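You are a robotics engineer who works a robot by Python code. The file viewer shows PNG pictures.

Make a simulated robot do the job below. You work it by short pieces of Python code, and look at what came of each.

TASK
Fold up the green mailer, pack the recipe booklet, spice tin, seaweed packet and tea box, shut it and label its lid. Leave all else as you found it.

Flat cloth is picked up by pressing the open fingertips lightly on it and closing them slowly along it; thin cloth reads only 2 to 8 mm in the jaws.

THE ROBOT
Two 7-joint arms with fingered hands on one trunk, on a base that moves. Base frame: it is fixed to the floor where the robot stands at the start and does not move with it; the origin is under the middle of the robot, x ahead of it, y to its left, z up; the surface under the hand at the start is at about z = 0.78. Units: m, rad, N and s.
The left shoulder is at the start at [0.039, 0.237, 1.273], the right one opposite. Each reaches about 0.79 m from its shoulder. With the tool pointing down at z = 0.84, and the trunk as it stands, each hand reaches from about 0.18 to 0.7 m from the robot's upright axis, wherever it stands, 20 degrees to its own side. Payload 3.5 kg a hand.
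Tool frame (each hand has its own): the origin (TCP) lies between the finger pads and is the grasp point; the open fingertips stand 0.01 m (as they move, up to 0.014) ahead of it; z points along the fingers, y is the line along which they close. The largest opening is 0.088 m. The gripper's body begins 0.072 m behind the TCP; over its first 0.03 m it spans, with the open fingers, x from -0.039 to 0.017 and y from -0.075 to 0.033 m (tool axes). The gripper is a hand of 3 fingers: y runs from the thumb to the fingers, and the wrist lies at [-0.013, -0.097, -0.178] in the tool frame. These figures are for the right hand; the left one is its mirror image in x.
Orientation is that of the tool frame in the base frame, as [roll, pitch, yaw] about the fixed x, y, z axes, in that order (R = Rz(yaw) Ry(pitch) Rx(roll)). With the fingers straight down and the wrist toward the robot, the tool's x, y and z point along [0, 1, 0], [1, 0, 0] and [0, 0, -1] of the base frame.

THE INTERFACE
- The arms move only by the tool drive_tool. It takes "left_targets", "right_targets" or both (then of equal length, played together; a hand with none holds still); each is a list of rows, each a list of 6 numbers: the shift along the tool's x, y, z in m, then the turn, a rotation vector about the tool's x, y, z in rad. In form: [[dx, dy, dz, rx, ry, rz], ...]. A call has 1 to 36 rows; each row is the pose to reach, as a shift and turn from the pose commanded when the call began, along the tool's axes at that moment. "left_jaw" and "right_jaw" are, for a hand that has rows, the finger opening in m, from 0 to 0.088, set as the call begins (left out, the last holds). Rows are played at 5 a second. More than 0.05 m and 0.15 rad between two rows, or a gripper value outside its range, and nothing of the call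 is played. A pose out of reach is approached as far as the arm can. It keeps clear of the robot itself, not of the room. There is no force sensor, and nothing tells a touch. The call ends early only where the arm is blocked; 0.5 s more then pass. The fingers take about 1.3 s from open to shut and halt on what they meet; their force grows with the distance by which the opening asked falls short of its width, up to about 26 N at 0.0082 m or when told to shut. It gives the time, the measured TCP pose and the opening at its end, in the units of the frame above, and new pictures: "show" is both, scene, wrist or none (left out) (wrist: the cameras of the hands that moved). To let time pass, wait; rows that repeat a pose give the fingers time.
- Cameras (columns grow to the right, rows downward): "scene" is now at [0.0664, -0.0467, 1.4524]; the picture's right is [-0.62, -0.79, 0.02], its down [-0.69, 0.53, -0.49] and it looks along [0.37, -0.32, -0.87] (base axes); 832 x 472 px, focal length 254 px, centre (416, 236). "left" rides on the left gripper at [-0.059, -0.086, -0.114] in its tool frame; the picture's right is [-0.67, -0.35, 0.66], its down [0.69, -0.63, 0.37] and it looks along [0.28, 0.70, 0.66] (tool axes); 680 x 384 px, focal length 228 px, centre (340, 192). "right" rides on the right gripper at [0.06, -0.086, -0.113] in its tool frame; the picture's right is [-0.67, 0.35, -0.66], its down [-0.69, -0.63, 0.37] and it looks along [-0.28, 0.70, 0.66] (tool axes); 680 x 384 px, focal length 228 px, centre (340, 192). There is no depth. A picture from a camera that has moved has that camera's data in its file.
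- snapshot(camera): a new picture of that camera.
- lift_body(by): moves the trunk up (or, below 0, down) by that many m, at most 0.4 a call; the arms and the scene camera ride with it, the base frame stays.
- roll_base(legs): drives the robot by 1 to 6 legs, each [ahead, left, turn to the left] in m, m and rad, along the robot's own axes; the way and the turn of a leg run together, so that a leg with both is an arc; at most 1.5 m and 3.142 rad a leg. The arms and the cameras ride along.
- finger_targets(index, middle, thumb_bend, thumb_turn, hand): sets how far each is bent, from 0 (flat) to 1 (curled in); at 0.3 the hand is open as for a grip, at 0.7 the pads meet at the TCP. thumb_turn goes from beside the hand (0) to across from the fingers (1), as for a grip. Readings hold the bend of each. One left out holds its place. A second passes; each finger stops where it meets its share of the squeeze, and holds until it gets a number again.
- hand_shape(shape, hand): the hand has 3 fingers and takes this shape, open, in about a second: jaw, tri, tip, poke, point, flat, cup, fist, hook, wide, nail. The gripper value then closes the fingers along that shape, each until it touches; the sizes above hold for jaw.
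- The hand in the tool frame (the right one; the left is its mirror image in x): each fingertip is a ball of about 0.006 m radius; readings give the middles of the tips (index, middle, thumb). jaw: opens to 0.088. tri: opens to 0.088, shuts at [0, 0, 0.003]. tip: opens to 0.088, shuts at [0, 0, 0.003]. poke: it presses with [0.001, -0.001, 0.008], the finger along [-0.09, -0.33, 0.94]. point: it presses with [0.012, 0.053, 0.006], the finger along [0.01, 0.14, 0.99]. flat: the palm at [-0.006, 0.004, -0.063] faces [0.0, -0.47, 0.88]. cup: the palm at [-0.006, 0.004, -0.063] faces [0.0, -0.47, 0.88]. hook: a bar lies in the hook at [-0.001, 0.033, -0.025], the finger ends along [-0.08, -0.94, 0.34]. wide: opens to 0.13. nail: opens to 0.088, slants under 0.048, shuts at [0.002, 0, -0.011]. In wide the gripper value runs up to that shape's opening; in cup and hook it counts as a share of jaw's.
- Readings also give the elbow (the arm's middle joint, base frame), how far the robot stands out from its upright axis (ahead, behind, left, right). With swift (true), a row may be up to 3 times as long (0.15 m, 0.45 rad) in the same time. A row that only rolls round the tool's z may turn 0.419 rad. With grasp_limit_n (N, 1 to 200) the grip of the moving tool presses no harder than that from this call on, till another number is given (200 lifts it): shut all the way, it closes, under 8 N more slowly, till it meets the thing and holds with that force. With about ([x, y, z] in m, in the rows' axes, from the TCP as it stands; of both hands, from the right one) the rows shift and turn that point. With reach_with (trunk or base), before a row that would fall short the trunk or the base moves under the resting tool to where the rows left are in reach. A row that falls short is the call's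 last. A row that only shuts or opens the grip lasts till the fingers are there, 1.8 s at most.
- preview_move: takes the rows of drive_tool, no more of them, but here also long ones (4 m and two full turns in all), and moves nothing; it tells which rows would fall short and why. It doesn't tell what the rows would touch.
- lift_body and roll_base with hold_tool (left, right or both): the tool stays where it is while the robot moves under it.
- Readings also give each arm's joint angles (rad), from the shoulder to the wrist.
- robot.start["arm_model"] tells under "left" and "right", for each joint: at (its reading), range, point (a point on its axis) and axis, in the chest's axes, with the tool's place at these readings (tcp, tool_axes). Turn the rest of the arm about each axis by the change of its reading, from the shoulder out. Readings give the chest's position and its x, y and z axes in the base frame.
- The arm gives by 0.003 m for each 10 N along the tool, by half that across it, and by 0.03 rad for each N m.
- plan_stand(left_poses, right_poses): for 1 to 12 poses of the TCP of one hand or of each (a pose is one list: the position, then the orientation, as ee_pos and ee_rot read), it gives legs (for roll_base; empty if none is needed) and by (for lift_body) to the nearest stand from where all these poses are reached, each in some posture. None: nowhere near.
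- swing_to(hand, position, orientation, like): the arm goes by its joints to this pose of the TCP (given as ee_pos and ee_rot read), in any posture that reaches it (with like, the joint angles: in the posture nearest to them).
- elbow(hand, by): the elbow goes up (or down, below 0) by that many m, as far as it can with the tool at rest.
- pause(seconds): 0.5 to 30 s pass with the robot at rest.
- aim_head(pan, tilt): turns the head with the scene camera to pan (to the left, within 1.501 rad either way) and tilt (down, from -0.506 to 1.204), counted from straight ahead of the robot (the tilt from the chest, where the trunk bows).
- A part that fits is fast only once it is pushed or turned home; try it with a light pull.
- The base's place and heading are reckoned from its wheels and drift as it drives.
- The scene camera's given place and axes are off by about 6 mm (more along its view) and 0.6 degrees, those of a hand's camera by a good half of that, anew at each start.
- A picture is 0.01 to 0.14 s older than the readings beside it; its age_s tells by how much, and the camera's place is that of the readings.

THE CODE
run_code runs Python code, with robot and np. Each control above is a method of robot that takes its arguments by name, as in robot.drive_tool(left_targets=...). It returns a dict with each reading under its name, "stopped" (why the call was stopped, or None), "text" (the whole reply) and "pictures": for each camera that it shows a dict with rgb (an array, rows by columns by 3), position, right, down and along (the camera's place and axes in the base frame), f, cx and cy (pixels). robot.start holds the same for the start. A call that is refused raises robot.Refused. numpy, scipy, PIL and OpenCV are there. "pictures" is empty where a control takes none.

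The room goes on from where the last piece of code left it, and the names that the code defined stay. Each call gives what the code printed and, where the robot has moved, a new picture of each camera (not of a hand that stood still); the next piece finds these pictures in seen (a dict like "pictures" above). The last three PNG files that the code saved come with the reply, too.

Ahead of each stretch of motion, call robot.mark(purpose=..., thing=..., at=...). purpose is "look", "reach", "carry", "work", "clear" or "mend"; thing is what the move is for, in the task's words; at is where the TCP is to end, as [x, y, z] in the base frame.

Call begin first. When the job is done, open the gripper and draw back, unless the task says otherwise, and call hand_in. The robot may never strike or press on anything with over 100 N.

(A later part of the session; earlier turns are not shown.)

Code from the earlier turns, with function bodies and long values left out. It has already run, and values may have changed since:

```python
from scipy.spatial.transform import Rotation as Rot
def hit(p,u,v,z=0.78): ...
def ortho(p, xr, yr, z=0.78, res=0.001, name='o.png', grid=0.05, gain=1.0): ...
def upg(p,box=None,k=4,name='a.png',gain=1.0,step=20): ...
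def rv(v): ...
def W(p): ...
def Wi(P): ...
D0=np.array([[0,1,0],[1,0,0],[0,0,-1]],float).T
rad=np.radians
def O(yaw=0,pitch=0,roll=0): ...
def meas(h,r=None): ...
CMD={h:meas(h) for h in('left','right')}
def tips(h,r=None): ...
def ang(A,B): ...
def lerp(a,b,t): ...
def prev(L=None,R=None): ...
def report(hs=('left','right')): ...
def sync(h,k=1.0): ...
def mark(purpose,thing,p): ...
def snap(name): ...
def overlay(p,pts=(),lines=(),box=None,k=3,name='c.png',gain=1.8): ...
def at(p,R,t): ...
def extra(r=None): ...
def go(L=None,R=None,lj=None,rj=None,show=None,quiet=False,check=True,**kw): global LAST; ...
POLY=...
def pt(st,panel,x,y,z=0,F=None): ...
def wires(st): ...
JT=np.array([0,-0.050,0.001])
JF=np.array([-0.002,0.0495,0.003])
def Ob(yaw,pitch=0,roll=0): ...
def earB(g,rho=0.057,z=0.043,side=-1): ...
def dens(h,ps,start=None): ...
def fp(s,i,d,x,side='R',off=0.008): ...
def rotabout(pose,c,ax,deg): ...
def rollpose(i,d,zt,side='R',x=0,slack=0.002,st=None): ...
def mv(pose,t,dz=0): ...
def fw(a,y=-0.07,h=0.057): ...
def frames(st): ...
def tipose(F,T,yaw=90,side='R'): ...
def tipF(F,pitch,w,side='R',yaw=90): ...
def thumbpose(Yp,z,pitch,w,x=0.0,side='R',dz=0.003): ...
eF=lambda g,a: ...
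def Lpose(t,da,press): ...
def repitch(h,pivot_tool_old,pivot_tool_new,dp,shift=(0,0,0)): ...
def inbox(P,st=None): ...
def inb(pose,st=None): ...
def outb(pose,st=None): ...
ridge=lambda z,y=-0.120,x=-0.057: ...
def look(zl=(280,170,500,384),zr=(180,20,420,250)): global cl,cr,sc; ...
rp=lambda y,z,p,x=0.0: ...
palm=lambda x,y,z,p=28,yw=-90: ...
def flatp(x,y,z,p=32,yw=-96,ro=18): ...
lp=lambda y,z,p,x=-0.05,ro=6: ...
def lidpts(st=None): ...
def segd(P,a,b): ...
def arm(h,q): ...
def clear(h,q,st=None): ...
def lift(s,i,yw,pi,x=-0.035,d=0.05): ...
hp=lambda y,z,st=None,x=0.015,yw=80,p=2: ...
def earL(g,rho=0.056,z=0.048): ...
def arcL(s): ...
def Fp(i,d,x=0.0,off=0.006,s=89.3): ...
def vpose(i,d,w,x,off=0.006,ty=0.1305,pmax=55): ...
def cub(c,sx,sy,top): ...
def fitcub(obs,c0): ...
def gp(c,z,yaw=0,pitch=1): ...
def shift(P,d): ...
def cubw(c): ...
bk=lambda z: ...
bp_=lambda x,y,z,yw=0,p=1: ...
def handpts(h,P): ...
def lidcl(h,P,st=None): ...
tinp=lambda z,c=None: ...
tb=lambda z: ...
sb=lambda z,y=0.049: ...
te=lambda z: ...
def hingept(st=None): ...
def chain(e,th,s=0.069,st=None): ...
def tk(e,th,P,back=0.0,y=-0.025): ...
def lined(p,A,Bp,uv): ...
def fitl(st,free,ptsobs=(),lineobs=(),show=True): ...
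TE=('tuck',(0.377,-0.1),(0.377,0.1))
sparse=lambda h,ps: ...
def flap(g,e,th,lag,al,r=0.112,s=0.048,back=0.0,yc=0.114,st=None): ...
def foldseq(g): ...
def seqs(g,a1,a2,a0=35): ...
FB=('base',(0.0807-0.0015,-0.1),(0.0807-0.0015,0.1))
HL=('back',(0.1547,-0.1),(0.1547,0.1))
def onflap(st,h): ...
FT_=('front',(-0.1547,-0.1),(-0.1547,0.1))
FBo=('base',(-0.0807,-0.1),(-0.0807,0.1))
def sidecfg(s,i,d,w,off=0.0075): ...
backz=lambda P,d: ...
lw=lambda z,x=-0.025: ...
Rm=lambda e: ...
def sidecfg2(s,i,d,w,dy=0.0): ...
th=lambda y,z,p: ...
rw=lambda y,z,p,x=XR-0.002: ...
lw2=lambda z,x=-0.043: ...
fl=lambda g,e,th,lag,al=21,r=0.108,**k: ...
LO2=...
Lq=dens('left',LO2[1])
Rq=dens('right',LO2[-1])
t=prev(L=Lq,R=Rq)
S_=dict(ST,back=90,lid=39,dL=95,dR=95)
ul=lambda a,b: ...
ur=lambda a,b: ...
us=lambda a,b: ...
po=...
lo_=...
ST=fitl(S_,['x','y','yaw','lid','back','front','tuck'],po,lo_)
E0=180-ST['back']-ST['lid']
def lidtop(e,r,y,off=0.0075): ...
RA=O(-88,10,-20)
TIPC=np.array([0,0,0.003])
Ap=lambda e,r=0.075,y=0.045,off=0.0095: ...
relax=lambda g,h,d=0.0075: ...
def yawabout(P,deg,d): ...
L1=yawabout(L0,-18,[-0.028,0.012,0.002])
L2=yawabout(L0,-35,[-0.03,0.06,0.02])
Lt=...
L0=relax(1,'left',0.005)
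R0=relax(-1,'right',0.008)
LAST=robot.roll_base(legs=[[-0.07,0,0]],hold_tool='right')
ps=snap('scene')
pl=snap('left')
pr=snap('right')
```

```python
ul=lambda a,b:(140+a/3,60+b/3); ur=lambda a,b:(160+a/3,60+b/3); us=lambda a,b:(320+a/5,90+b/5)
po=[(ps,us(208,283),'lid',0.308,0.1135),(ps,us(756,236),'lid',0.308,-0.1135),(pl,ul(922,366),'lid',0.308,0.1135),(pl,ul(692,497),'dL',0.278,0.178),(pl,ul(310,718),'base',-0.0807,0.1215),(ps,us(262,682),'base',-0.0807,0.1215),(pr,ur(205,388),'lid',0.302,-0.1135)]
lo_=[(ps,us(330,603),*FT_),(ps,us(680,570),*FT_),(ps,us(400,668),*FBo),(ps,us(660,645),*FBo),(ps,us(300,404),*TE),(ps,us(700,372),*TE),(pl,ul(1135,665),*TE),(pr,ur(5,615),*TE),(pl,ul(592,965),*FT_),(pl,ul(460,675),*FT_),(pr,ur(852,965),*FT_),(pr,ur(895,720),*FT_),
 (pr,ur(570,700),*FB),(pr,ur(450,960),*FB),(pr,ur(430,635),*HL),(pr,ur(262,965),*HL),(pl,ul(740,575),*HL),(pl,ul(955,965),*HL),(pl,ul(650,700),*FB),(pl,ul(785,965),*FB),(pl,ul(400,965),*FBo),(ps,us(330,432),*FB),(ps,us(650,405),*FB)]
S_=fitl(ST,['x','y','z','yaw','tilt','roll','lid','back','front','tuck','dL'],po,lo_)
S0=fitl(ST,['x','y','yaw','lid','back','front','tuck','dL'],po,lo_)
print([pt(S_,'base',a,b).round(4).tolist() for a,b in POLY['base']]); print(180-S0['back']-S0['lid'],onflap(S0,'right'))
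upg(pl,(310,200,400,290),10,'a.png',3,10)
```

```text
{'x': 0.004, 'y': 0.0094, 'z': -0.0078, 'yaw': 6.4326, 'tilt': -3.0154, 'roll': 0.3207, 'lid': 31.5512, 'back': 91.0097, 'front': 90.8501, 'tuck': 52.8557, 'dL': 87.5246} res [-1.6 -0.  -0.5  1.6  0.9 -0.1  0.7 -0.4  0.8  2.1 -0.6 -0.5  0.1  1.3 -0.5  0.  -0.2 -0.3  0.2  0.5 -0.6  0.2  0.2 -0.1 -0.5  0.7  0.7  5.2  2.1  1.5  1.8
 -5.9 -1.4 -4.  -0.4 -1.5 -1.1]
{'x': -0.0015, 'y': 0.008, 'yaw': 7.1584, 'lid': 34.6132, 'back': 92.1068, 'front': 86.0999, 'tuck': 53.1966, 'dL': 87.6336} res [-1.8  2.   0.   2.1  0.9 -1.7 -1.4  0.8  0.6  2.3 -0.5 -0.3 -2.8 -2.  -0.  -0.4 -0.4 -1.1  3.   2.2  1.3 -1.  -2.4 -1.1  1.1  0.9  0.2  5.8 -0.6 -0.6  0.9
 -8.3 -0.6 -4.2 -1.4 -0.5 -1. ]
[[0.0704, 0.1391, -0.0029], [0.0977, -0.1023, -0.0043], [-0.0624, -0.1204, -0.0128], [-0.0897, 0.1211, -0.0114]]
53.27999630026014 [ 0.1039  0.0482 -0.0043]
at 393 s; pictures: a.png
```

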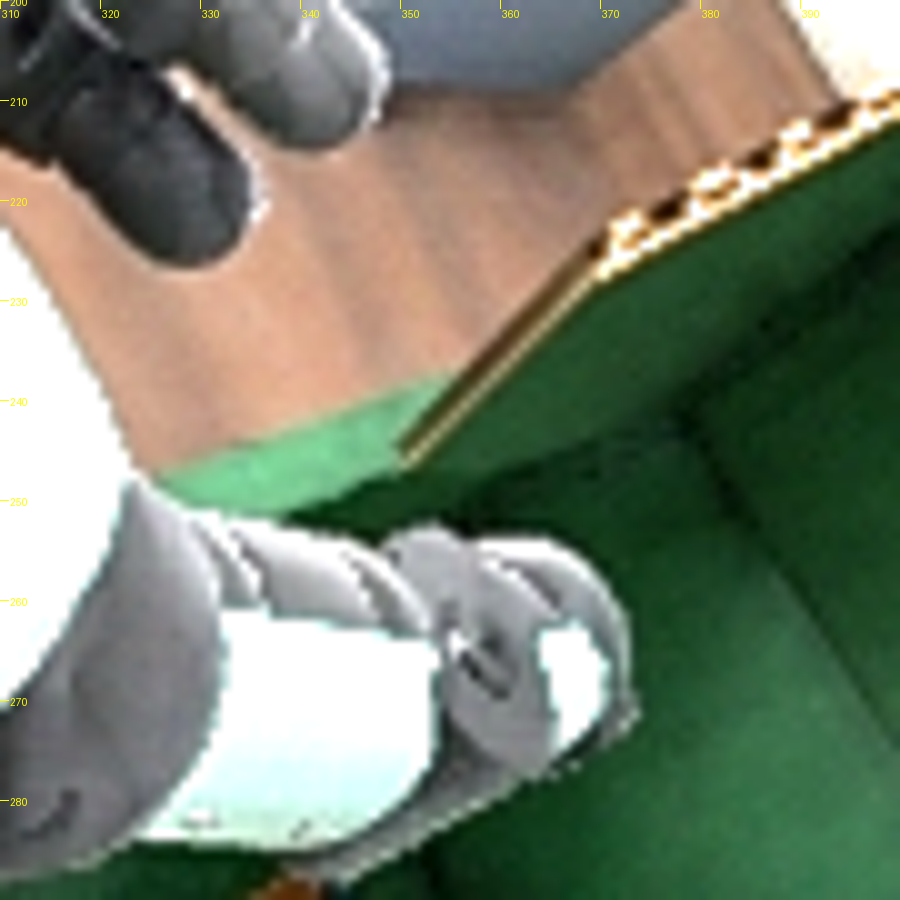

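```python
ST=dict(S0)
print(ST)
import inspect
report()
print(RA,TIPC,JF,JT)
from PIL import Image
for c in ['scene','left','right']:
    p=snap(c)
    Image.fromarray(p['rgb']).save(f'/tmp/n_{c}.png')
```

```text
{'x': -0.0015014543294721756, 'y': 0.007999483316637152, 'z': 0, 'yaw': 7.158442353036118, 'tilt': 0, 'roll': 0, 'front': 86.09992463682904, 'back': 92.10682510602528, 'lid': 34.61317859371458, 'tuck': 53.19655035643667, 'dL': 87.63357076811927, 'dR': 90, 'eFL': 90, 'eFR': 90, 'eBL': 90, 'eBR': 91, 'sL': 89.5, 'sR': 89.5, 'iL': 181, 'iR': 181, 'kR': -2, 'kL': -2}
left tcp [-0.0918  0.1127  0.1275] err mm [0. 0. 0.] rot [ 0. -0. -0.] open 0.0343 jaw [0.54, 0.54, 0.55, 1.0]
   tipsW [[-0.0805, 0.1352, 0.1283], [-0.0823, 0.1335, 0.114], [-0.0952, 0.0894, 0.1311]] tool [[-0.0052, 0.0243, 0.0039], [0.0093, 0.0246, 0.0035], [0.0001, -0.0235, 0.0036]] q [1.773, 0.18, -2.351, 2.066, 2.435, 2.883, 0.199]
right tcp [-0.0122 -0.1135  0.129 ] err mm [0. 0. 0.] rot [-0.  0.  0.] open 0.0 jaw [0.71, 0.7, 0.7, 1.0]
   tipsW [[-0.0074, -0.1147, 0.1334], [-0.0077, -0.1152, 0.1198], [-0.0116, -0.1065, 0.1302]] tool [[0.005, 0.0021, 0.0037], [-0.0084, 0.0047, 0.0039], [0.0003, -0.0064, 0.0031]] q [0.136, 0.052, -0.483, 1.927, -0.768, -1.075, 2.983]
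[[ 0.9412  0.0344 -0.3361]
 [-0.0266 -0.9842 -0.175 ]
 [-0.3368  0.1736 -0.9254]] [0.    0.    0.003] [-0.002   0.0495  0.003 ] [ 0.    -0.05   0.001]
at 393 s; pictures: n_scene.png, n_left.png, n_right.png
```

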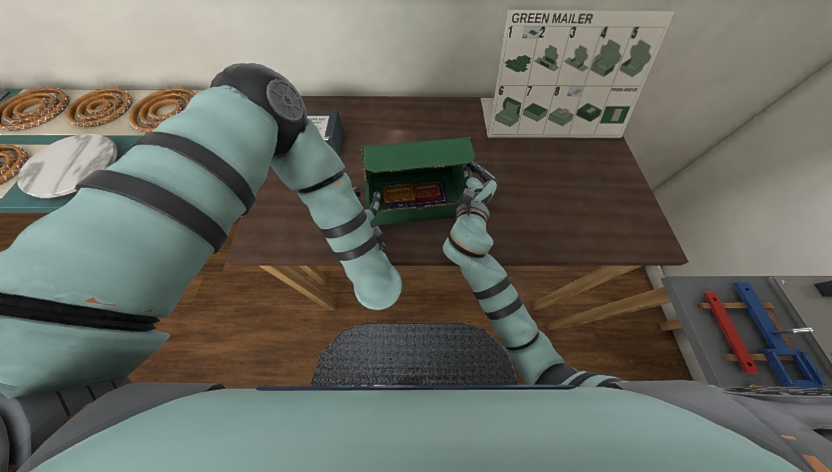

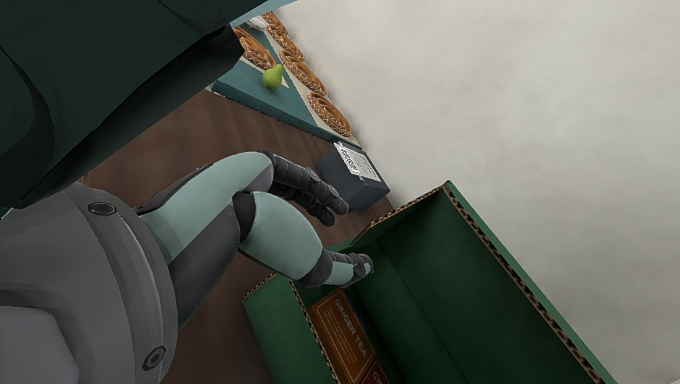

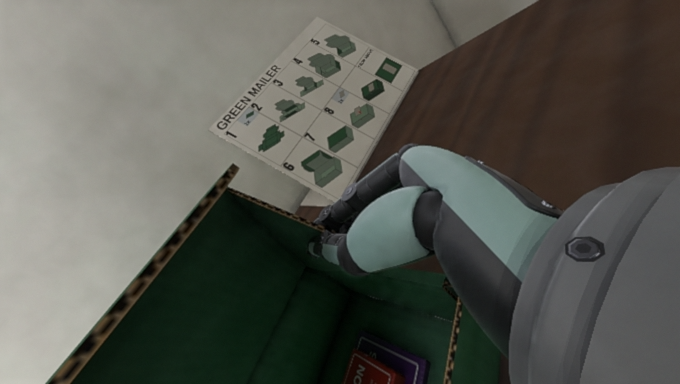

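```python
ST['dL']=90
for h in ['left','right']:
    P=CMD[h]; print(h,P[0],np.round(P[1],2).tolist(),'wrist',handpts(h,P)[2][0], 'elbow',Wi(np.array(LAST[h+'_elbow'])) if h+'_elbow' in LAST else None)
    print(lidcl(h,P))
print([k for k in LAST])
def ypr(R):
    M=R@D0.T
    a=Rot.from_matrix(M).as_euler('ZYX',degrees=True); return np.round([a[0],-a[1],a[2]],1)
print(ypr(CMD['left'][1]),ypr(CMD['right'][1]))
```

```text
left [-0.0918  0.1127  0.1275] [[-0.1, 0.29, 0.95], [-0.14, 0.94, -0.3], [-0.98, -0.17, -0.05]] wrist [-0.2906  0.0731  0.1404] elbow [-0.1731  0.1744  0.3797]
[0.101 0.139 0.154 0.107 0.08  0.068 0.07  0.047]
right [-0.0122 -0.1135  0.129 ] [[0.1, 0.37, 0.92], [-0.13, -0.92, 0.38], [0.99, -0.16, -0.05]] wrist [-0.2136 -0.0903  0.1402] elbow [-0.4538 -0.2348  0.0744]
[0.045 0.084 0.101 0.062 0.038 0.032 0.03  0.039]
['stopped', 'text', 'clock', 'left_ee_pos', 'left_ee_rot', 'left_opening', 'left_shape', 'left_bend', 'left_fingertips', 'left_joint angles', 'left_elbow', 'right_ee_pos', 'right_ee_rot', 'right_opening', 'right_shape', 'right_bend', 'right_fingertips', 'right_joint angles', 'right_elbow', 'trunk travel left (down, up)', 'robot x, y, heading', 'stands out', 'chest position', 'chest axes', 'head pan, tilt', 'pictures']
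[ 72.9  -9.7 -86.9] [-68.2  -9.4  87.3]
at 393 s; pictures: none, as the robot has not moved
```

```python
am=robot.start['arm_model']['left']
print(am if len(str(am))<1500 else str(am)[:1500])
P0=CMD['left']
for RAo in [(-70,10,-8),(-50,15,-5),(-30,25,0),(-10,25,-10)]:
    RA=O(*RAo)
    A=Ap(53.3); A_up=Ap(53.3,off=0.05)
    p1=shift(P0,(-0.005,0.06,0.01))
    p2=(np.array([-0.07,0.22,0.22]),lerp(P0,A,0.35)[1])
    p3=(np.array([0.03,0.15,0.24]),lerp(P0,A,0.8)[1])
    path=dens('left',[p1,p2,p3,A_up,A])
    print(RAo,len(path),ang(P0[1],A[1]),prev(L=path[:36]))
    print(np.array([lidcl('left',P).min() for P in path]))
```

```text
{'at': [1.07914, 0.13561, -0.57997, 1.50796, 1.04877, -2.2061, 1.64619], 'range': [[-1.15192, 2.96706], [-0.40143, 2.56563], [-2.56563, 2.56563], [0.03491, 2.51327], [-2.86234, 2.86234], [-2.86234, 2.86234], [-3.00197, 3.00197]], 'point': [[0.0378, 0.1754, 0.0008], [0.0553, 0.2397, 0.0108], [0.134, 0.2379, -0.0337], [0.3266, 0.2122, -0.1204], [0.3848, 0.1448, -0.0848], [0.4565, -0.0001, 0.0231], [0.4913, -0.0003, -0.0195]], 'axis': [[0.0004, -0.9559, -0.2937], [0.4706, -0.259, 0.8435], [-0.8705, 0.0197, 0.4917], [-0.3783, -0.6658, -0.6431], [-0.3688, 0.7456, -0.5551], [-0.9851, 0.0651, -0.1592], [-0.6327, 0.0023, 0.7744]], 'slides': [False, False, False, False, False, False, False], 'tcp': [0.5603, -0.0133, -0.1508], 'tool_axes': [[0.0003, 1.0, -0.0027], [0.9992, -0.0002, 0.0393], [0.0393, -0.0027, -0.9992]]}
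(-70, 10, -8) 23 2.5568046783858662 left hand would fall short: row 4, 5, 6, 7 (row 4: joint 3, 6 at its end (1 is at the shoulder); short by 0.014 m and 0.14 rad; another posture of the arm reaches the last pose; with reach_with the robot looks for a place from which the rows are in reach)
left fingertips at the last pose, as now bent (base frame): [[0.413, -0.304, 0.929], [0.427, -0.3, 0.928], [0.401, -0.258, 0.921]]
[0.07  0.081 0.083 0.086 0.092 0.1   0.109 0.12  0.132 0.125 0.116 0.108 0.102 0.099 0.097 0.099 0.1   0.101 0.081 0.066 0.059 0.052 0.019]
(-50, 15, -5) 21 2.2787146557595093 left hand would fall short: row 4, 5 (row 4: joint 3, 6 at its end (1 is at the shoulder); short by 0.014 m and 0.122 rad; another posture of the arm reaches the last pose; with reach_with the robot looks for a place from which the rows are in reach)
left fingertips at the last pose, as now bent (base frame): [[0.421, -0.301, 0.931], [0.432, -0.292, 0.93], [0.395, -0.263, 0.919]]
[ 0.07   0.081  0.081  0.085  0.091  0.1    0.111  0.125  0.118  0.114  0.108  0.103  0.098  0.092  0.089  0.088  0.066  0.047  0.039  0.037 -0.003]
(-30, 25, 0) 19 2.0175691544886214 every row is in reach
left fingertips at the last pose, as now bent (base frame): [[0.427, -0.296, 0.934], [0.433, -0.283, 0.935], [0.391, -0.27, 0.915]]
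[ 0.07   0.081  0.08   0.081  0.086  0.093  0.103  0.114  0.105  0.098  0.093  0.087  0.08   0.074  0.071  0.038  0.018  0.013 -0.01 ]
(-10, 25, -10) 17 1.7498869381668103 left hand would fall short: row 14, 15, 16, 17 (row 14: joint 3, 5 at its end (1 is at the shoulder); short by 0.035 m and 0.105 rad; another posture of the arm reaches the last pose; with reach_with the robot looks for a place from which the rows are in reach)
left fingertips at the last pose, as now bent (base frame): [[0.431, -0.289, 0.935], [0.433, -0.275, 0.934], [0.388, -0.277, 0.915]]
[ 0.07   0.081  0.079  0.081  0.087  0.097  0.11   0.1    0.091  0.084  0.078  0.07   0.066  0.034  0.016  0.01  -0.014]
at 393 s; pictures: scene
```

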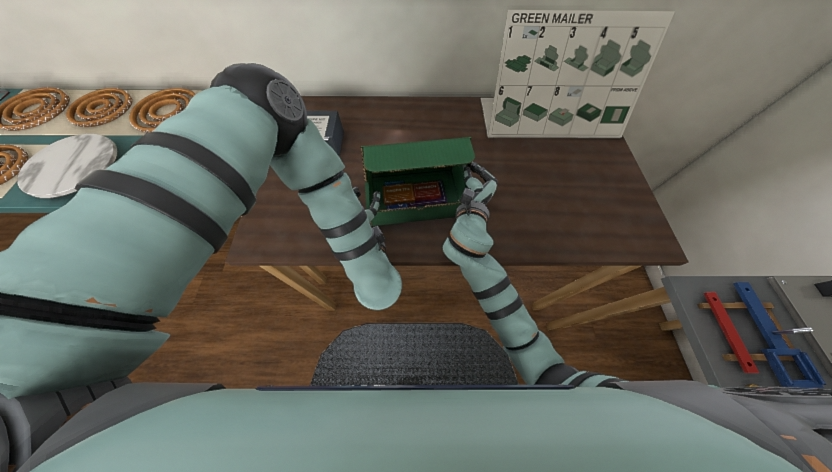

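```python
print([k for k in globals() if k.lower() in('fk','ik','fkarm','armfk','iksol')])
from scipy.optimize import least_squares
def armfk(h,q,full=False):
    am=robot.start['arm_model'][h]
    Rr=np.eye(3); t=np.zeros(3); pts=[]
    for i in range(7):
        p=np.array(am['point'][i]); a=np.array(am['axis'][i]); a=a/np.linalg.norm(a)
        pts.append(Rr@p+t)
        Ri=rv(a*(q[i]-am['at'][i])); t=Rr@(p-Ri@p)+t; Rr=Rr@Ri
    tcp=Rr@np.array(am['tcp'])+t; Rt=Rr@np.array(am['tool_axes']).T
    C=np.array(LAST['chest axes']).T; c=np.array(LAST['chest position'])
    RW=np.array([W(e)-W([0,0,0]) for e in np.eye(3)]).T
    P=(Wi(C@tcp+c),RW.T@C@Rt)
    if full: return P,[Wi(C@p+c) for p in pts]
    return P
for h in ['left','right']:
    P,pts=armfk(h,LAST[h+'_joint angles'],True); M=meas(h); print(h,P[0]-M[0],np.degrees(ang(P[1],M[1])),np.round(pts,3).tolist())
def armik(h,P,q0,w=0.02):
    rg=np.array(robot.start['arm_model'][h]['range'])
    q0=np.clip(q0,rg[:,0]+1e-3,rg[:,1]-1e-3)
    def f(q):
        T=armfk(h,q); return np.r_[(T[0]-P[0])*10,Rot.from_matrix(T[1]@P[1].T).as_rotvec()*2,w*(q-q0)]
    r=least_squares(f,q0,bounds=(rg[:,0],rg[:,1]))
    T=armfk(h,r.x); return r.x,np.linalg.norm(T[0]-P[0]),ang(T[1],P[1])
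qL=np.array(LAST['left_joint angles'])
rng=np.random.default_rng(0)
rg=np.array(robot.start['arm_model']['left']['range'])
for RAo in [(-70,10,-8),(-45,20,-5)]:
    RA=O(*RAo); A=Ap(53.3)
    sols=[]
    for i in range(25):
        q0=qL if i==0 else rg[:,0]+rng.random(7)*(rg[:,1]-rg[:,0])
        q,e,a=armik('left',A,q0,0.005)
        if e<0.002 and a<0.02: sols.append(q)
    print(RAo)
    for q in sorted(sols,key=lambda q:np.abs(q-qL).sum()): print(np.round(q,2),np.round(np.abs(q-qL).max(),2),np.round(armfk('left',q,True)[1][3],2))
```

```text
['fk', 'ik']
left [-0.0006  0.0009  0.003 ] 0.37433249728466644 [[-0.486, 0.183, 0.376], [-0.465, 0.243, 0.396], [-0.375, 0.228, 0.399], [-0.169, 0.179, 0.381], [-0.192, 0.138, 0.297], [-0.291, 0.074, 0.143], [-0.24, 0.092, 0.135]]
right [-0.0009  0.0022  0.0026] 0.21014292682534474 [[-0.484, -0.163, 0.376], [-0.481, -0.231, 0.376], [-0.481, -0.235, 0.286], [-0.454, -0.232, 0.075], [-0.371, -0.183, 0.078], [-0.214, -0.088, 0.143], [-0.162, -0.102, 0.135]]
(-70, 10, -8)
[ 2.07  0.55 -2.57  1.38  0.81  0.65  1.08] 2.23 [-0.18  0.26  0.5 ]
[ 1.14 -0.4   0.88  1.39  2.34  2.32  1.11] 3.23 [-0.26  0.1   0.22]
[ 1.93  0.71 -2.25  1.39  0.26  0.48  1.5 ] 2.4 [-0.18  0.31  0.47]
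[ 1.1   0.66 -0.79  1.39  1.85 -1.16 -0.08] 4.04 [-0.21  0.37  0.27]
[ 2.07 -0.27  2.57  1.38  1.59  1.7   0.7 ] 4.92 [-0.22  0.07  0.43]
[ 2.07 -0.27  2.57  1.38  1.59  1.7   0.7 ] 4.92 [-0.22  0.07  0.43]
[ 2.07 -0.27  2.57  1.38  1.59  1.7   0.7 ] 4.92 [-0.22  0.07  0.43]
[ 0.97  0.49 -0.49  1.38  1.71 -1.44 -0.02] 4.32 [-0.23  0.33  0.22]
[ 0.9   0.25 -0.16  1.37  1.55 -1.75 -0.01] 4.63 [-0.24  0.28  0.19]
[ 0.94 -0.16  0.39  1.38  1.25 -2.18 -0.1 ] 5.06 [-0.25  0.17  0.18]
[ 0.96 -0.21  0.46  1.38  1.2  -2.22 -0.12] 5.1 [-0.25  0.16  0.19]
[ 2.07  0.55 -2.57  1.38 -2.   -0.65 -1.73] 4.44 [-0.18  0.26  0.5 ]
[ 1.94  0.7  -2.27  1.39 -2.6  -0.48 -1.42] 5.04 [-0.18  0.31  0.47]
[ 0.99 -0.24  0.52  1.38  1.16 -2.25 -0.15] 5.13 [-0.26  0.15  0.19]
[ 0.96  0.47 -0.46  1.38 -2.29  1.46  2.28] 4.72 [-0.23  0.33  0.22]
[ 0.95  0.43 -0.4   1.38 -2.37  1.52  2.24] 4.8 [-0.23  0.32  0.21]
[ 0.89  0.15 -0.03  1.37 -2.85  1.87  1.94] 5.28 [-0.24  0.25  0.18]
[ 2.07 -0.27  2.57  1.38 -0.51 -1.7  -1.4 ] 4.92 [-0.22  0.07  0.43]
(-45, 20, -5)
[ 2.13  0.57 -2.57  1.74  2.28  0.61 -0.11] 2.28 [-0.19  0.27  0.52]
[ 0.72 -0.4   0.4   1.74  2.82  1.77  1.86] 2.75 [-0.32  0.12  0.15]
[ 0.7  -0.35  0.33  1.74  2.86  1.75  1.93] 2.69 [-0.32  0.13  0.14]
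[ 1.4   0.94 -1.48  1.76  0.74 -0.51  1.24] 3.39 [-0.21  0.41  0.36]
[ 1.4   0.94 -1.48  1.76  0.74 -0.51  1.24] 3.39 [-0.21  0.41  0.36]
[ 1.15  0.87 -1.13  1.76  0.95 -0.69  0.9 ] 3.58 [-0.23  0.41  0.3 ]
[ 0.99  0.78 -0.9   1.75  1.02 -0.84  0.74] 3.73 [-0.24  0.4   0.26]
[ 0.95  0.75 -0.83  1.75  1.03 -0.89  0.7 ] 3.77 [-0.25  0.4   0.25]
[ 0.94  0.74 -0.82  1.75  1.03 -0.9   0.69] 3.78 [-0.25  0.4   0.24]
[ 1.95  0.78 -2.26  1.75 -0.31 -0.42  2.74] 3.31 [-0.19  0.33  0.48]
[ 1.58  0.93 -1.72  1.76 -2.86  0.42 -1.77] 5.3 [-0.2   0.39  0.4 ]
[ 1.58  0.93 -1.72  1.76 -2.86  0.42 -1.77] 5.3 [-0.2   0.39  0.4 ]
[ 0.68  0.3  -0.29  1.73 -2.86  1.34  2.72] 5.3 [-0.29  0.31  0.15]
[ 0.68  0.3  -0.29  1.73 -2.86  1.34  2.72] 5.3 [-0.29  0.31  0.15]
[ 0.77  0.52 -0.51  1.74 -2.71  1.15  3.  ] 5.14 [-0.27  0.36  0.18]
at 393 s; pictures: none, as the robot has not moved
```

```python
P0=CMD['left']
RA=O(-70,10,-8); A=Ap(53.3); A_up=Ap(53.3,off=0.05)
Amid=(A[0],O(-30,25,0))
def simq(h,path,q):
    out=[]
    for P in path:
        q,e,a=armik(h,P,q,0.03); out.append(np.r_[q,e,a])
    return np.array(out)
c={}
p1=shift(P0,(-0.005,0.06,0.01))
p2=(np.array([-0.07,0.22,0.22]),lerp(P0,Amid,0.35)[1])
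c['a']=[p1,p2,(np.array([0.0,0.17,0.25]),lerp(P0,Amid,0.85)[1]),(np.array([0.06,0.10,0.22]),O(-50,15,-5)),A_up,A]
c['b']=[p1,p2,(np.array([0.02,0.19,0.23]),lerp(P0,Amid,0.9)[1]),(np.array([0.07,0.11,0.20]),O(-55,12,-5)),A_up,A]
for k,w in c.items():
    path=dens('left',w)
    print(k,len(path),prev(L=path[:36]))
    print(np.array([lidcl('left',P).min() for P in path]))
    print(np.round(simq('left',path,qL),2))
```

```text
a 24 left hand would fall short: row 4, 5 (row 4: joint 3, 6 at its end (1 is at the shoulder); short by 0.008 m and 0.07 rad; another posture of the arm reaches the last pose; with reach_with the robot looks for a place from which the rows are in reach)
left fingertips at the last pose, as now bent (base frame): [[0.413, -0.304, 0.929], [0.427, -0.3, 0.928], [0.401, -0.258, 0.921]]
[0.07  0.081 0.08  0.082 0.087 0.095 0.105 0.117 0.113 0.11  0.109 0.108 0.106 0.106 0.103 0.101 0.09  0.081 0.076 0.074 0.077 0.066 0.052 0.019]
[[ 1.78  0.23 -2.42  2.13  2.42  2.86  0.27  0.    0.  ]
 [ 1.79  0.28 -2.49  2.2   2.38  2.86  0.33  0.    0.  ]
 [ 1.85  0.3  -2.56  2.26  2.36  2.82  0.3   0.    0.  ]
 [ 1.86  0.42 -2.57  2.31  2.14  2.86  0.05  0.    0.01]
 [ 1.85  0.57 -2.57  2.36  1.93  2.86 -0.19  0.    0.  ]
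 [ 1.86  0.72 -2.57  2.4   1.92  2.66 -0.25  0.    0.  ]
 [ 1.88  0.88 -2.57  2.43  1.95  2.42 -0.27  0.    0.  ]
 [ 1.91  1.04 -2.57  2.46  2.    2.15 -0.28  0.    0.  ]
 [ 1.95  1.08 -2.57  2.44  2.06  1.97 -0.3   0.    0.  ]
 [ 2.    1.12 -2.57  2.42  2.13  1.79 -0.33  0.    0.  ]
 [ 2.05  1.15 -2.57  2.39  2.19  1.61 -0.36  0.    0.  ]
 [ 2.1   1.17 -2.57  2.36  2.26  1.44 -0.39  0.    0.  ]
 [ 2.15  1.18 -2.57  2.32  2.32  1.28 -0.42  0.    0.  ]
 [ 2.21  1.17 -2.57  2.28  2.39  1.13 -0.45  0.    0.  ]
 [ 2.25  1.16 -2.57  2.24  2.45  0.98 -0.49  0.    0.  ]
 [ 2.3   1.13 -2.57  2.19  2.51  0.83 -0.52  0.    0.  ]
 [ 2.27  1.1  -2.52  2.08  2.48  0.64 -0.45  0.    0.  ]
 [ 2.21  1.08 -2.43  1.97  2.42  0.44 -0.36  0.    0.  ]
 [ 2.11  1.08 -2.28  1.85  2.37  0.2  -0.29  0.    0.  ]
 [ 1.95  1.07 -2.05  1.71  2.4  -0.07 -0.32  0.    0.  ]
 [ 1.84  1.   -1.88  1.56  2.5  -0.32 -0.41  0.    0.  ]
 [ 1.72  0.91 -1.75  1.41  2.59 -0.51 -0.53  0.    0.  ]
 [ 1.64  0.79 -1.67  1.23  2.68 -0.7  -0.62  0.    0.  ]
 [ 1.63  0.83 -1.73  1.4   2.6  -0.54 -0.62  0.    0.  ]]
b 25 left hand would fall short: row 4, 5 (row 4: joint 3, 6 at its end (1 is at the shoulder); short by 0.008 m and 0.07 rad; another posture of the arm reaches the last pose; with reach_with the robot looks for a place from which the rows are in reach)
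left fingertips at the last pose, as now bent (base frame): [[0.413, -0.304, 0.929], [0.427, -0.3, 0.928], [0.401, -0.258, 0.921]]
[0.07  0.081 0.08  0.082 0.087 0.095 0.105 0.117 0.115 0.114 0.113 0.113 0.113 0.109 0.106 0.104 0.103 0.093 0.084 0.079 0.077 0.08  0.067 0.052 0.019]
[[ 1.78  0.23 -2.42  2.13  2.42  2.86  0.27  0.    0.  ]
 [ 1.79  0.28 -2.49  2.2   2.38  2.86  0.33  0.    0.  ]
 [ 1.85  0.3  -2.56  2.26  2.36  2.82  0.3   0.    0.  ]
 [ 1.86  0.42 -2.57  2.31  2.14  2.86  0.05  0.    0.01]
 [ 1.85  0.57 -2.57  2.36  1.93  2.86 -0.19  0.    0.  ]
 [ 1.86  0.72 -2.57  2.4   1.92  2.66 -0.25  0.    0.  ]
 [ 1.88  0.88 -2.57  2.43  1.95  2.42 -0.27  0.    0.  ]
 [ 1.91  1.04 -2.57  2.46  2.    2.15 -0.28  0.    0.  ]
 [ 1.94  1.09 -2.57  2.43  2.06  1.96 -0.3   0.    0.  ]
 [ 1.98  1.13 -2.57  2.4   2.11  1.77 -0.31  0.    0.  ]
 [ 2.02  1.17 -2.57  2.36  2.16  1.6  -0.33  0.    0.  ]
 [ 2.06  1.19 -2.57  2.32  2.22  1.43 -0.36  0.    0.  ]
 [ 2.1   1.2  -2.57  2.28  2.26  1.27 -0.38  0.    0.  ]
 [ 2.14  1.19 -2.57  2.23  2.31  1.11 -0.41  0.    0.  ]
 [ 2.17  1.18 -2.57  2.18  2.35  0.97 -0.43  0.    0.  ]
 [ 2.21  1.16 -2.57  2.13  2.39  0.83 -0.45  0.    0.  ]
 [ 2.24  1.13 -2.57  2.07  2.43  0.7  -0.47  0.    0.  ]
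 [ 2.19  1.11 -2.48  1.96  2.36  0.5  -0.37  0.    0.  ]
 [ 2.09  1.11 -2.32  1.85  2.27  0.26 -0.27  0.    0.  ]
 [ 1.9   1.12 -2.04  1.73  2.3  -0.04 -0.29  0.    0.  ]
 [ 1.77  1.07 -1.83  1.58  2.42 -0.3  -0.4   0.    0.  ]
 [ 1.71  0.97 -1.72  1.41  2.54 -0.54 -0.49  0.    0.  ]
 [ 1.66  0.88 -1.67  1.33  2.59 -0.62 -0.54  0.    0.  ]
 [ 1.62  0.79 -1.63  1.23  2.64 -0.72 -0.59  0.    0.  ]
 [ 1.61  0.84 -1.7   1.4   2.55 -0.55 -0.58  0.    0.  ]]
at 393 s; pictures: scene
```

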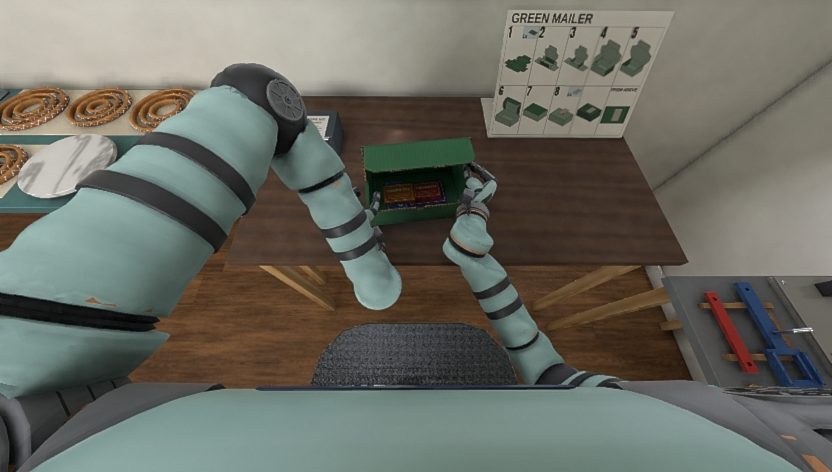

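```python
c={}
for nm,(d1,f1,q2,f2) in dict(a=((0.0,0.06,0.02),0.08,(-0.05,0.215,0.21),0.38),b=((0.01,0.07,0.02),0.05,(-0.03,0.22,0.2),0.35),c=((0.0,0.06,0.0),0.1,(-0.04,0.22,0.19),0.4)).items():
    p1=(P0[0]+np.array(d1),lerp(P0,Amid,f1)[1]); p2=(np.array(q2),lerp(P0,Amid,f2)[1])
    w=[p1,p2,(np.array([0.02,0.18,0.23]),lerp(P0,Amid,0.88)[1]),(np.array([0.065,0.11,0.20]),O(-55,12,-5)),Ap(53.3,off=0.04),Ap(53.3,off=0.018)]
    path=dens('left',w); c[nm]=path
    print(nm,len(path),prev(L=path[:36]).split('\n')[0])
    print(np.array([lidcl('left',P).min() for P in path]))
    LP=lidpts()
    print('tips',np.round([min(np.linalg.norm(LP-(P[0]+P[1]@np.array(t)),axis=1).min() for t in [(0,0.025,0.004),(0,-0.025,0.004)]) for P in path],3))
```

```text
a 24 every row is in reach
[0.067 0.078 0.077 0.079 0.086 0.095 0.106 0.105 0.105 0.104 0.103 0.1   0.097 0.095 0.094 0.087 0.081 0.076 0.074 0.074 0.077 0.06  0.046 0.027]
tips [0.034 0.051 0.057 0.065 0.07  0.079 0.086 0.081 0.077 0.074 0.072 0.071 0.071 0.073 0.075 0.069 0.063 0.06  0.058 0.059 0.062 0.046 0.032 0.014]
b 24 every row is in reach
[0.065 0.076 0.076 0.079 0.085 0.094 0.106 0.104 0.104 0.102 0.099 0.097 0.095 0.094 0.094 0.087 0.081 0.076 0.074 0.074 0.077 0.06  0.046 0.027]
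tips [0.03  0.052 0.059 0.063 0.069 0.078 0.084 0.081 0.078 0.075 0.074 0.073 0.073 0.074 0.075 0.069 0.063 0.06  0.058 0.059 0.062 0.046 0.032 0.014]
c 24 left hand would fall short: row 3 (row 3: joint 3, 6 at its end (1 is at the shoulder); short by 0.018 m and 0.122 rad; another posture of the arm reaches the last pose; with reach_with the robot looks for a place from which the rows are in reach)
[0.071 0.089 0.086 0.086 0.09  0.098 0.109 0.108 0.106 0.104 0.101 0.097 0.095 0.094 0.094 0.087 0.081 0.076 0.074 0.074 0.077 0.06  0.046 0.027]
tips [0.034 0.049 0.052 0.059 0.07  0.077 0.088 0.085 0.081 0.077 0.075 0.073 0.073 0.073 0.075 0.069 0.063 0.06  0.058 0.059 0.062 0.046 0.032 0.014]
at 393 s; pictures: scene
```

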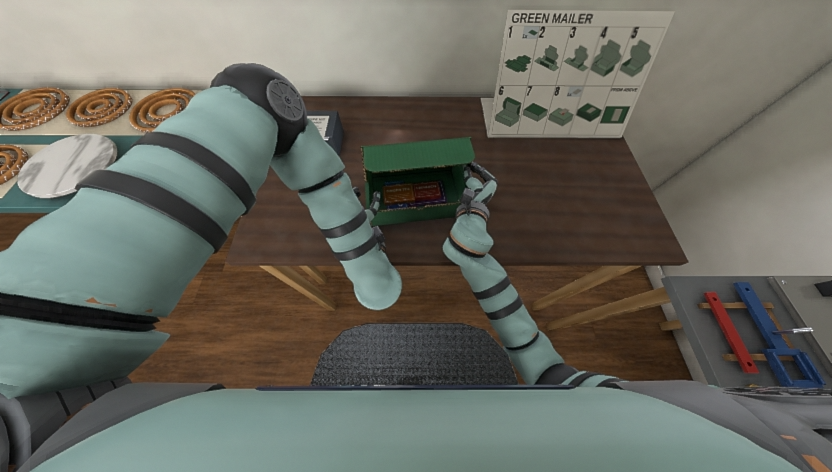

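```python
path=c['a'][:-1]+[Ap(53.3,off=0.0135)]
mark('reach','mailer lid',path[-1][0])
go(L=path,lj=0.0)
print(Wi(np.array(LAST['left_elbow'])))
```

```text
NOTE ["left joints allow a turn about the tool's z of: [1.047, -0.698]"]
t 398.4
left tcp [0.0373 0.0583 0.1464] err mm [ 0.6 -0.5  1.3] rot [-0.2 -0.3 -0.2] open 0.0 jaw [0.74, 0.72, 0.72, 1.0]
   tipsW [[0.0307, 0.0617, 0.1461], [0.0479, 0.062, 0.1436], [0.0428, 0.0525, 0.1493]] tool [[-0.0043, -0.006, -0.0002], [0.0115, 0.001, 0.0015], [0.0021, 0.008, -0.0018]] q [1.562, 0.853, -1.587, 1.41, 2.429, -0.609, -0.473]
[-0.1922  0.3731  0.3941]
at 398 s; pictures: scene, left
```

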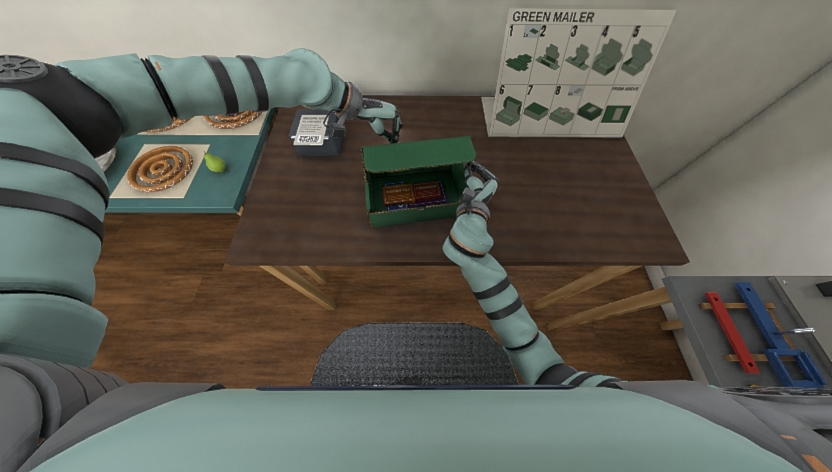

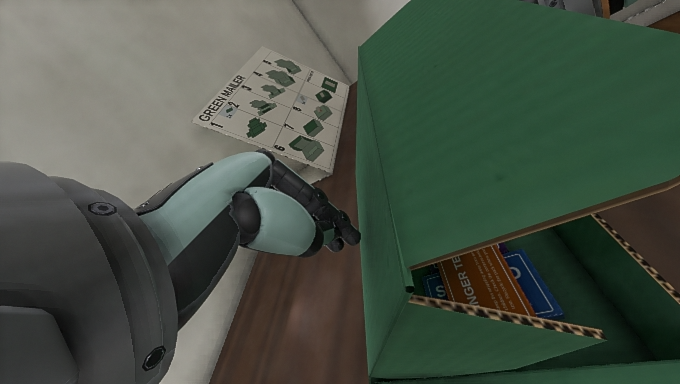

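```python
print(inbox(tips('left')))
h=hingept(); n=np.array([np.sin(rad(53.3)),np.cos(rad(53.3))])
print([(t[[0,2]]-h)@n for t in inbox(tips('left'))])
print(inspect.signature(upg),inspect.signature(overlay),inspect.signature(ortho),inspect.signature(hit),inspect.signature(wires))
pl=snap('left'); pr=snap('right'); ps=snap('scene')
overlay(pl,[],wires(ST),(340,130,680,384),3,'/tmp/a.png',1.6)
overlay(pr,[],wires(ST),(200,180,540,384),3,'/tmp/b.png',2.0)
overlay(ps,[],wires(ST),(340,120,520,250),6,'/tmp/c.png',1.8)
```

```text
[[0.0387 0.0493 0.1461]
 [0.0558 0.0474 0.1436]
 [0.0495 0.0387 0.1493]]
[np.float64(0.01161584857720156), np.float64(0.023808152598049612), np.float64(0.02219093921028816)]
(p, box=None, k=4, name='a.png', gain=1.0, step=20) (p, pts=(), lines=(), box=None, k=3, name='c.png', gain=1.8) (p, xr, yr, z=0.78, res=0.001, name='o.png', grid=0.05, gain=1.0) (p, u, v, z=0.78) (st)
at 399 s; pictures: a.png, b.png, c.png
```

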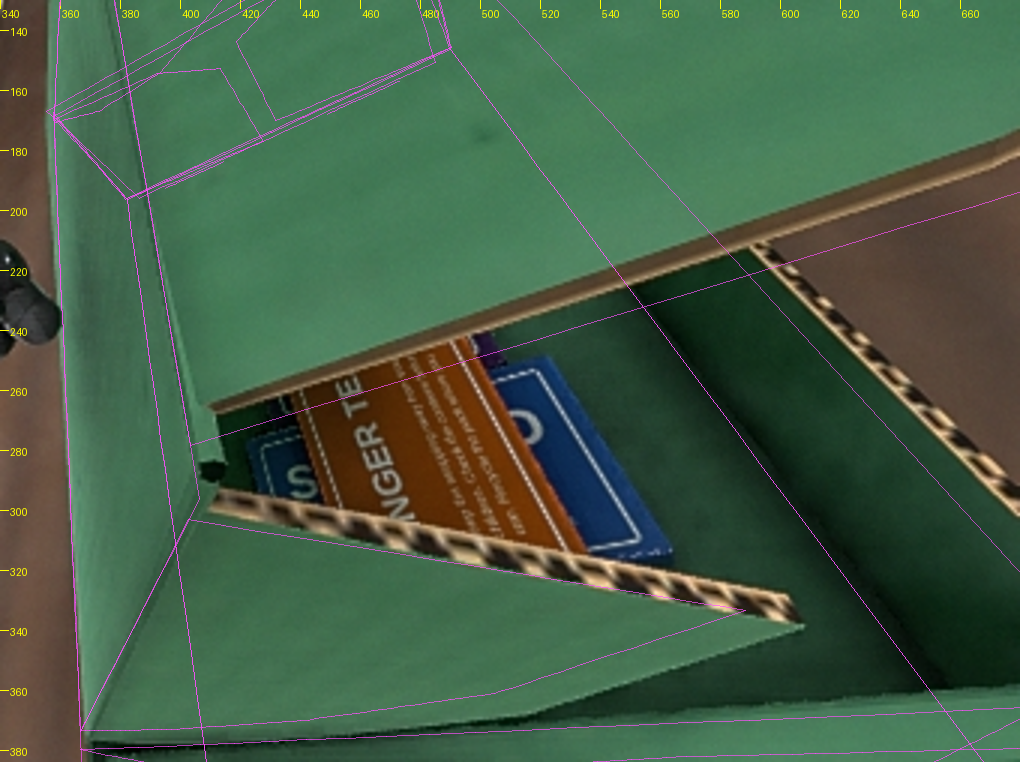

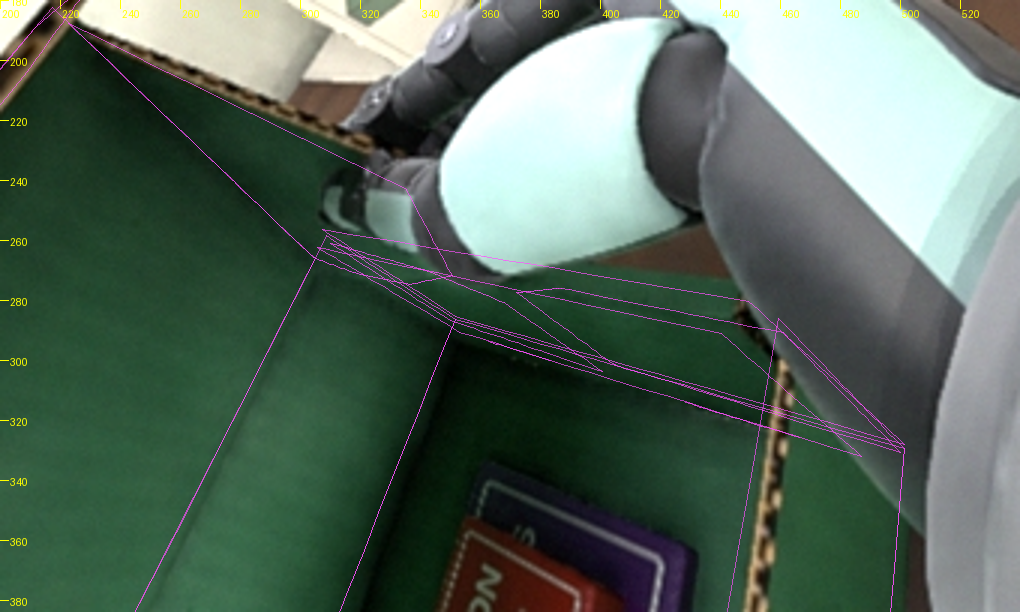

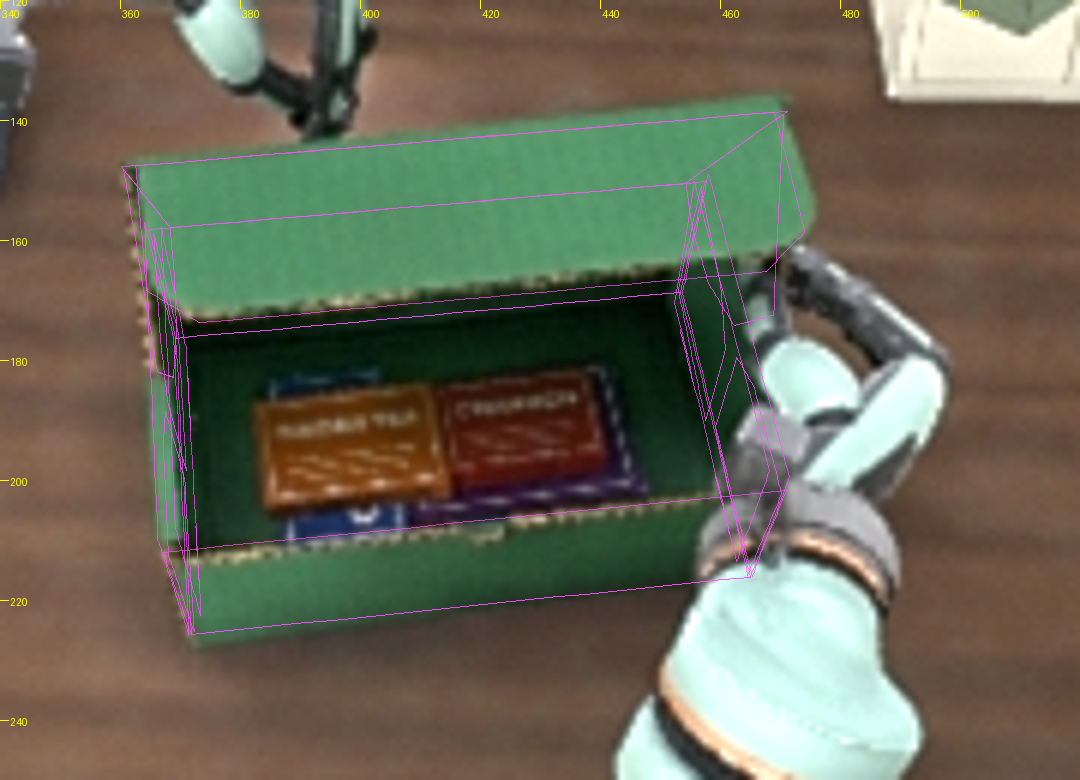

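```python
def stE(e,th,st=None):
    s=dict(st or ST); s['lid']=180-s['back']-e; s['tuck']=th; return s
print(ST['back'],ST['lid'],180-ST['back']-ST['lid'])
def tuckpt(e,th,s,y,off=0.009):
    c,p=chain(e,th,s); a=rad(e-th); q=p+off*np.array([np.sin(a),np.cos(a)]); return np.array([q[0],y,q[1]])
Rc=inb(CMD['right'])[1]; print(np.round(Rc,2))
cands={'roll':rv([0,rad(35),0])@rv([0,0,rad(-8)])@Rc,'std':O(25,50,0),'half':O(-10,35,35)}
for nm,RB in cands.items():
    Tp=lambda e,th,s=0.047,y=-0.035,off=0.009:outb(at(tuckpt(e,th,s,y,off),RB,TIPC))
    R1=backz(CMD['right'],0.047)
    Rt=Tp(30,53,off=0.03)
    R2=(outb((np.array([-0.105,-0.165,0.145]),RB))[0],lerp(R1,Rt,0.35)[1])
    R3=(outb((np.array([-0.12,-0.12,0.175]),RB))[0],lerp(R1,Rt,0.75)[1])
    path=dens('right',[R1,R2,R3,Rt]+[Tp(30,th) for th in(53,65,78,91,104)]+[Tp(20,102,0.03)])
    print(nm,len(path),np.degrees(ang(R1[1],Rt[1])),prev(R=path).split('\n')[0])
    print(np.round(simq('right',path,np.array(LAST['right_joint angles']))[[0,4,-7,-1]],2))
    for e,th,s in[(30,53,.047),(30,104,.047),(20,102,.03)]: print(lidcl('right',Tp(e,th,s),stE(e,th)),np.round([p[2]-r for p,r in handpts('right',Tp(e,th,s))],3))
```

```text
92.10682510602528 34.61317859371458 53.27999630026014
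[[ 0.09  0.25  0.96]
 [-0.15 -0.95  0.26]
 [ 0.99 -0.16 -0.05]]
roll 14 35.87473636560739 right hand would fall short: row 6, 8, 9, 10, 11, 12, 13, 14 (row 6: the arm would meet the robot's body; short by 0.006 m and 0.017 rad; another posture of the arm reaches the last pose; with reach_with the robot looks for a place from which the rows are in reach)
[[ 0.83 -0.28 -1.4   0.2  -1.37 -1.55  1.8   0.13  0.62]
 [ 0.78 -0.26 -1.57  0.2  -1.43 -1.57  1.63  0.18  0.89]
 [ 0.73 -0.11 -1.56  0.2  -1.51 -1.78  1.63  0.19  0.98]
 [ 0.73 -0.11 -1.47  0.2  -1.5  -2.    1.72  0.16  0.81]]
[0.129 0.151 0.141 0.094 0.062 0.041 0.054 0.013] [0.25  0.257 0.21  0.182 0.165 0.155 0.169 0.135]
[0.095 0.128 0.138 0.095 0.066 0.046 0.052 0.019] [0.218 0.225 0.177 0.149 0.133 0.122 0.136 0.103]
[0.101 0.131 0.137 0.091 0.062 0.043 0.048 0.018] [0.208 0.215 0.167 0.139 0.123 0.112 0.126 0.093]
std 23 108.20323779155768 every row is in reach
[[ 0.98  0.    1.22  0.2   0.55 -1.86  2.18  0.12  0.61]
 [ 0.93  0.05  1.46  0.2   0.36 -1.71  1.75  0.13  0.64]
 [ 0.94  0.03  1.59  0.2   0.89 -1.58  0.66  0.16  0.8 ]
 [ 0.92  0.03  1.5   0.2   1.08 -1.8   0.74  0.13  0.64]]
[0.118 0.14  0.123 0.075 0.051 0.054 0.04  0.038] [0.125 0.148 0.133 0.137 0.154 0.176 0.132 0.175]
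[0.138 0.161 0.143 0.094 0.06  0.036 0.059 0.005] [0.093 0.116 0.1   0.104 0.121 0.144 0.1   0.143]
[0.141 0.162 0.141 0.093 0.057 0.033 0.059 0.008] [0.083 0.106 0.09  0.094 0.111 0.134 0.09  0.133]
half 20 82.43280056870925 every row is in reach
[[ 0.83 -0.1   1.34  0.2   0.97 -2.04  2.43  0.12  0.62]
 [ 0.74 -0.08  1.5   0.2   0.86 -1.91  2.05  0.14  0.68]
 [ 0.77 -0.12  1.59  0.2   1.3  -1.72  1.46  0.17  0.84]
 [ 0.76 -0.12  1.53  0.2   1.49 -1.95  1.54  0.13  0.67]]
[0.125 0.147 0.129 0.08  0.05  0.047 0.045 0.028] [0.173 0.186 0.15  0.147 0.157 0.174 0.142 0.168]
[ 0.141  0.164  0.147  0.096  0.055  0.023  0.061 -0.007] [0.141 0.154 0.118 0.114 0.125 0.142 0.109 0.136]
[0.137 0.16  0.143 0.093 0.051 0.021 0.061 0.   ] [0.131 0.144 0.108 0.104 0.115 0.132 0.099 0.126]
at 399 s; pictures: scene
```

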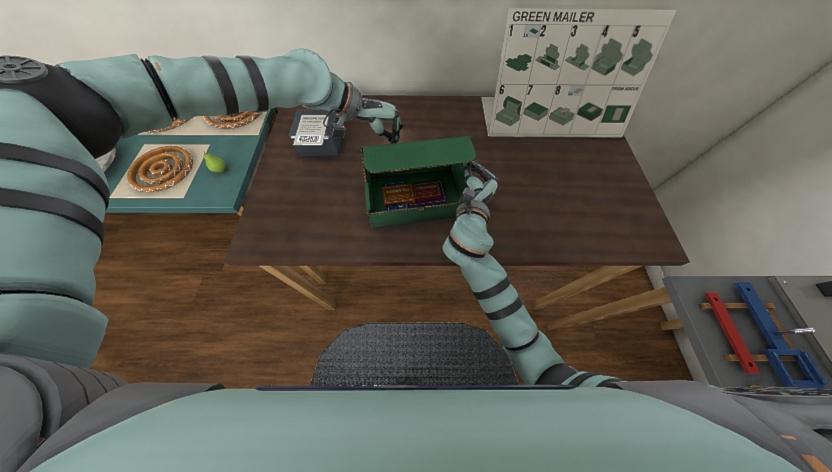

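```python
print(robot.start['arm_model']['right']['range'])
def Tp(e,th,s=0.047,y=-0.035,off=0.009,pitch=None):
    pc=pitch if pitch is not None else np.interp(th-e,[23,75],[36,62])
    return outb(at(tuckpt(e,th,s,y,off),O(18,pc,0),TIPC))
R0=CMD['right']; R1=backz(R0,0.047); Rt=Tp(30,53,off=0.028)
R2=(outb((np.array([-0.10,-0.17,0.142]),Rc))[0],lerp(R1,Rt,0.3)[1])
R3=(outb((np.array([-0.125,-0.135,0.175]),Rc))[0],lerp(R1,Rt,0.72)[1])
pR=dens('right',[R1,R2,R3,Rt]); n=len(pR)
es=np.interp(np.arange(1,n+1),[0,2,n-4,n],[53.3,53.3,28,28])
pL=[Ap(e,off=0.0095) for e in es]
print(n,prev(L=pL,R=pR).split('\n')[0])
for P,e in zip(pR,es):
    s=stE(min(e+2,53.3),53); LP=lidpts(s)
    print(round(e),np.round(inbox(P[0]),3),lidcl('right',P,s).min(),np.round(min(np.linalg.norm(LP-(P[0]+P[1]@np.array(t)),axis=1).min() for t in [(0,0.025,0.004),(0,-0.025,0.004)]),3))
print(prev(R=dens('right',[R1,R2,R3,Rt]+[Tp(30,th) for th in(53,65,78,91,104)]+[Tp(20,102,0.03)])).split('\n')[0])
```

```text
[[-1.15192, 2.96706], [-0.40143, 2.56563], [-2.56563, 2.56563], [0.03491, 2.51327], [-2.86234, 2.86234], [-2.86234, 2.86234], [-3.00197, 3.00197]]
17 every row is in reach
53 [-0.048 -0.125  0.13 ] 0.046 0.012
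53 [-0.071 -0.131  0.131] 0.06 0.026
51 [-0.077 -0.139  0.133] 0.067 0.032
49 [-0.083 -0.147  0.135] 0.066 0.039
46 [-0.088 -0.155  0.138] 0.067 0.047
44 [-0.094 -0.162  0.14 ] 0.07 0.054
42 [-0.1   -0.17   0.142] 0.076 0.056
40 [-0.104 -0.164  0.148] 0.073 0.047
37 [-0.108 -0.158  0.153] 0.072 0.04
35 [-0.112 -0.153  0.158] 0.073 0.035
33 [-0.117 -0.147  0.164] 0.076 0.034
30 [-0.121 -0.141  0.169] 0.079 0.038
28 [-0.125 -0.135  0.175] 0.082 0.046
28 [-0.121 -0.11   0.171] 0.067 0.035
28 [-0.118 -0.085  0.168] 0.062 0.03
28 [-0.114 -0.06   0.164] 0.056 0.026
28 [-0.111 -0.036  0.16 ] 0.051 0.022
every row is in reach
at 399 s; pictures: scene
```

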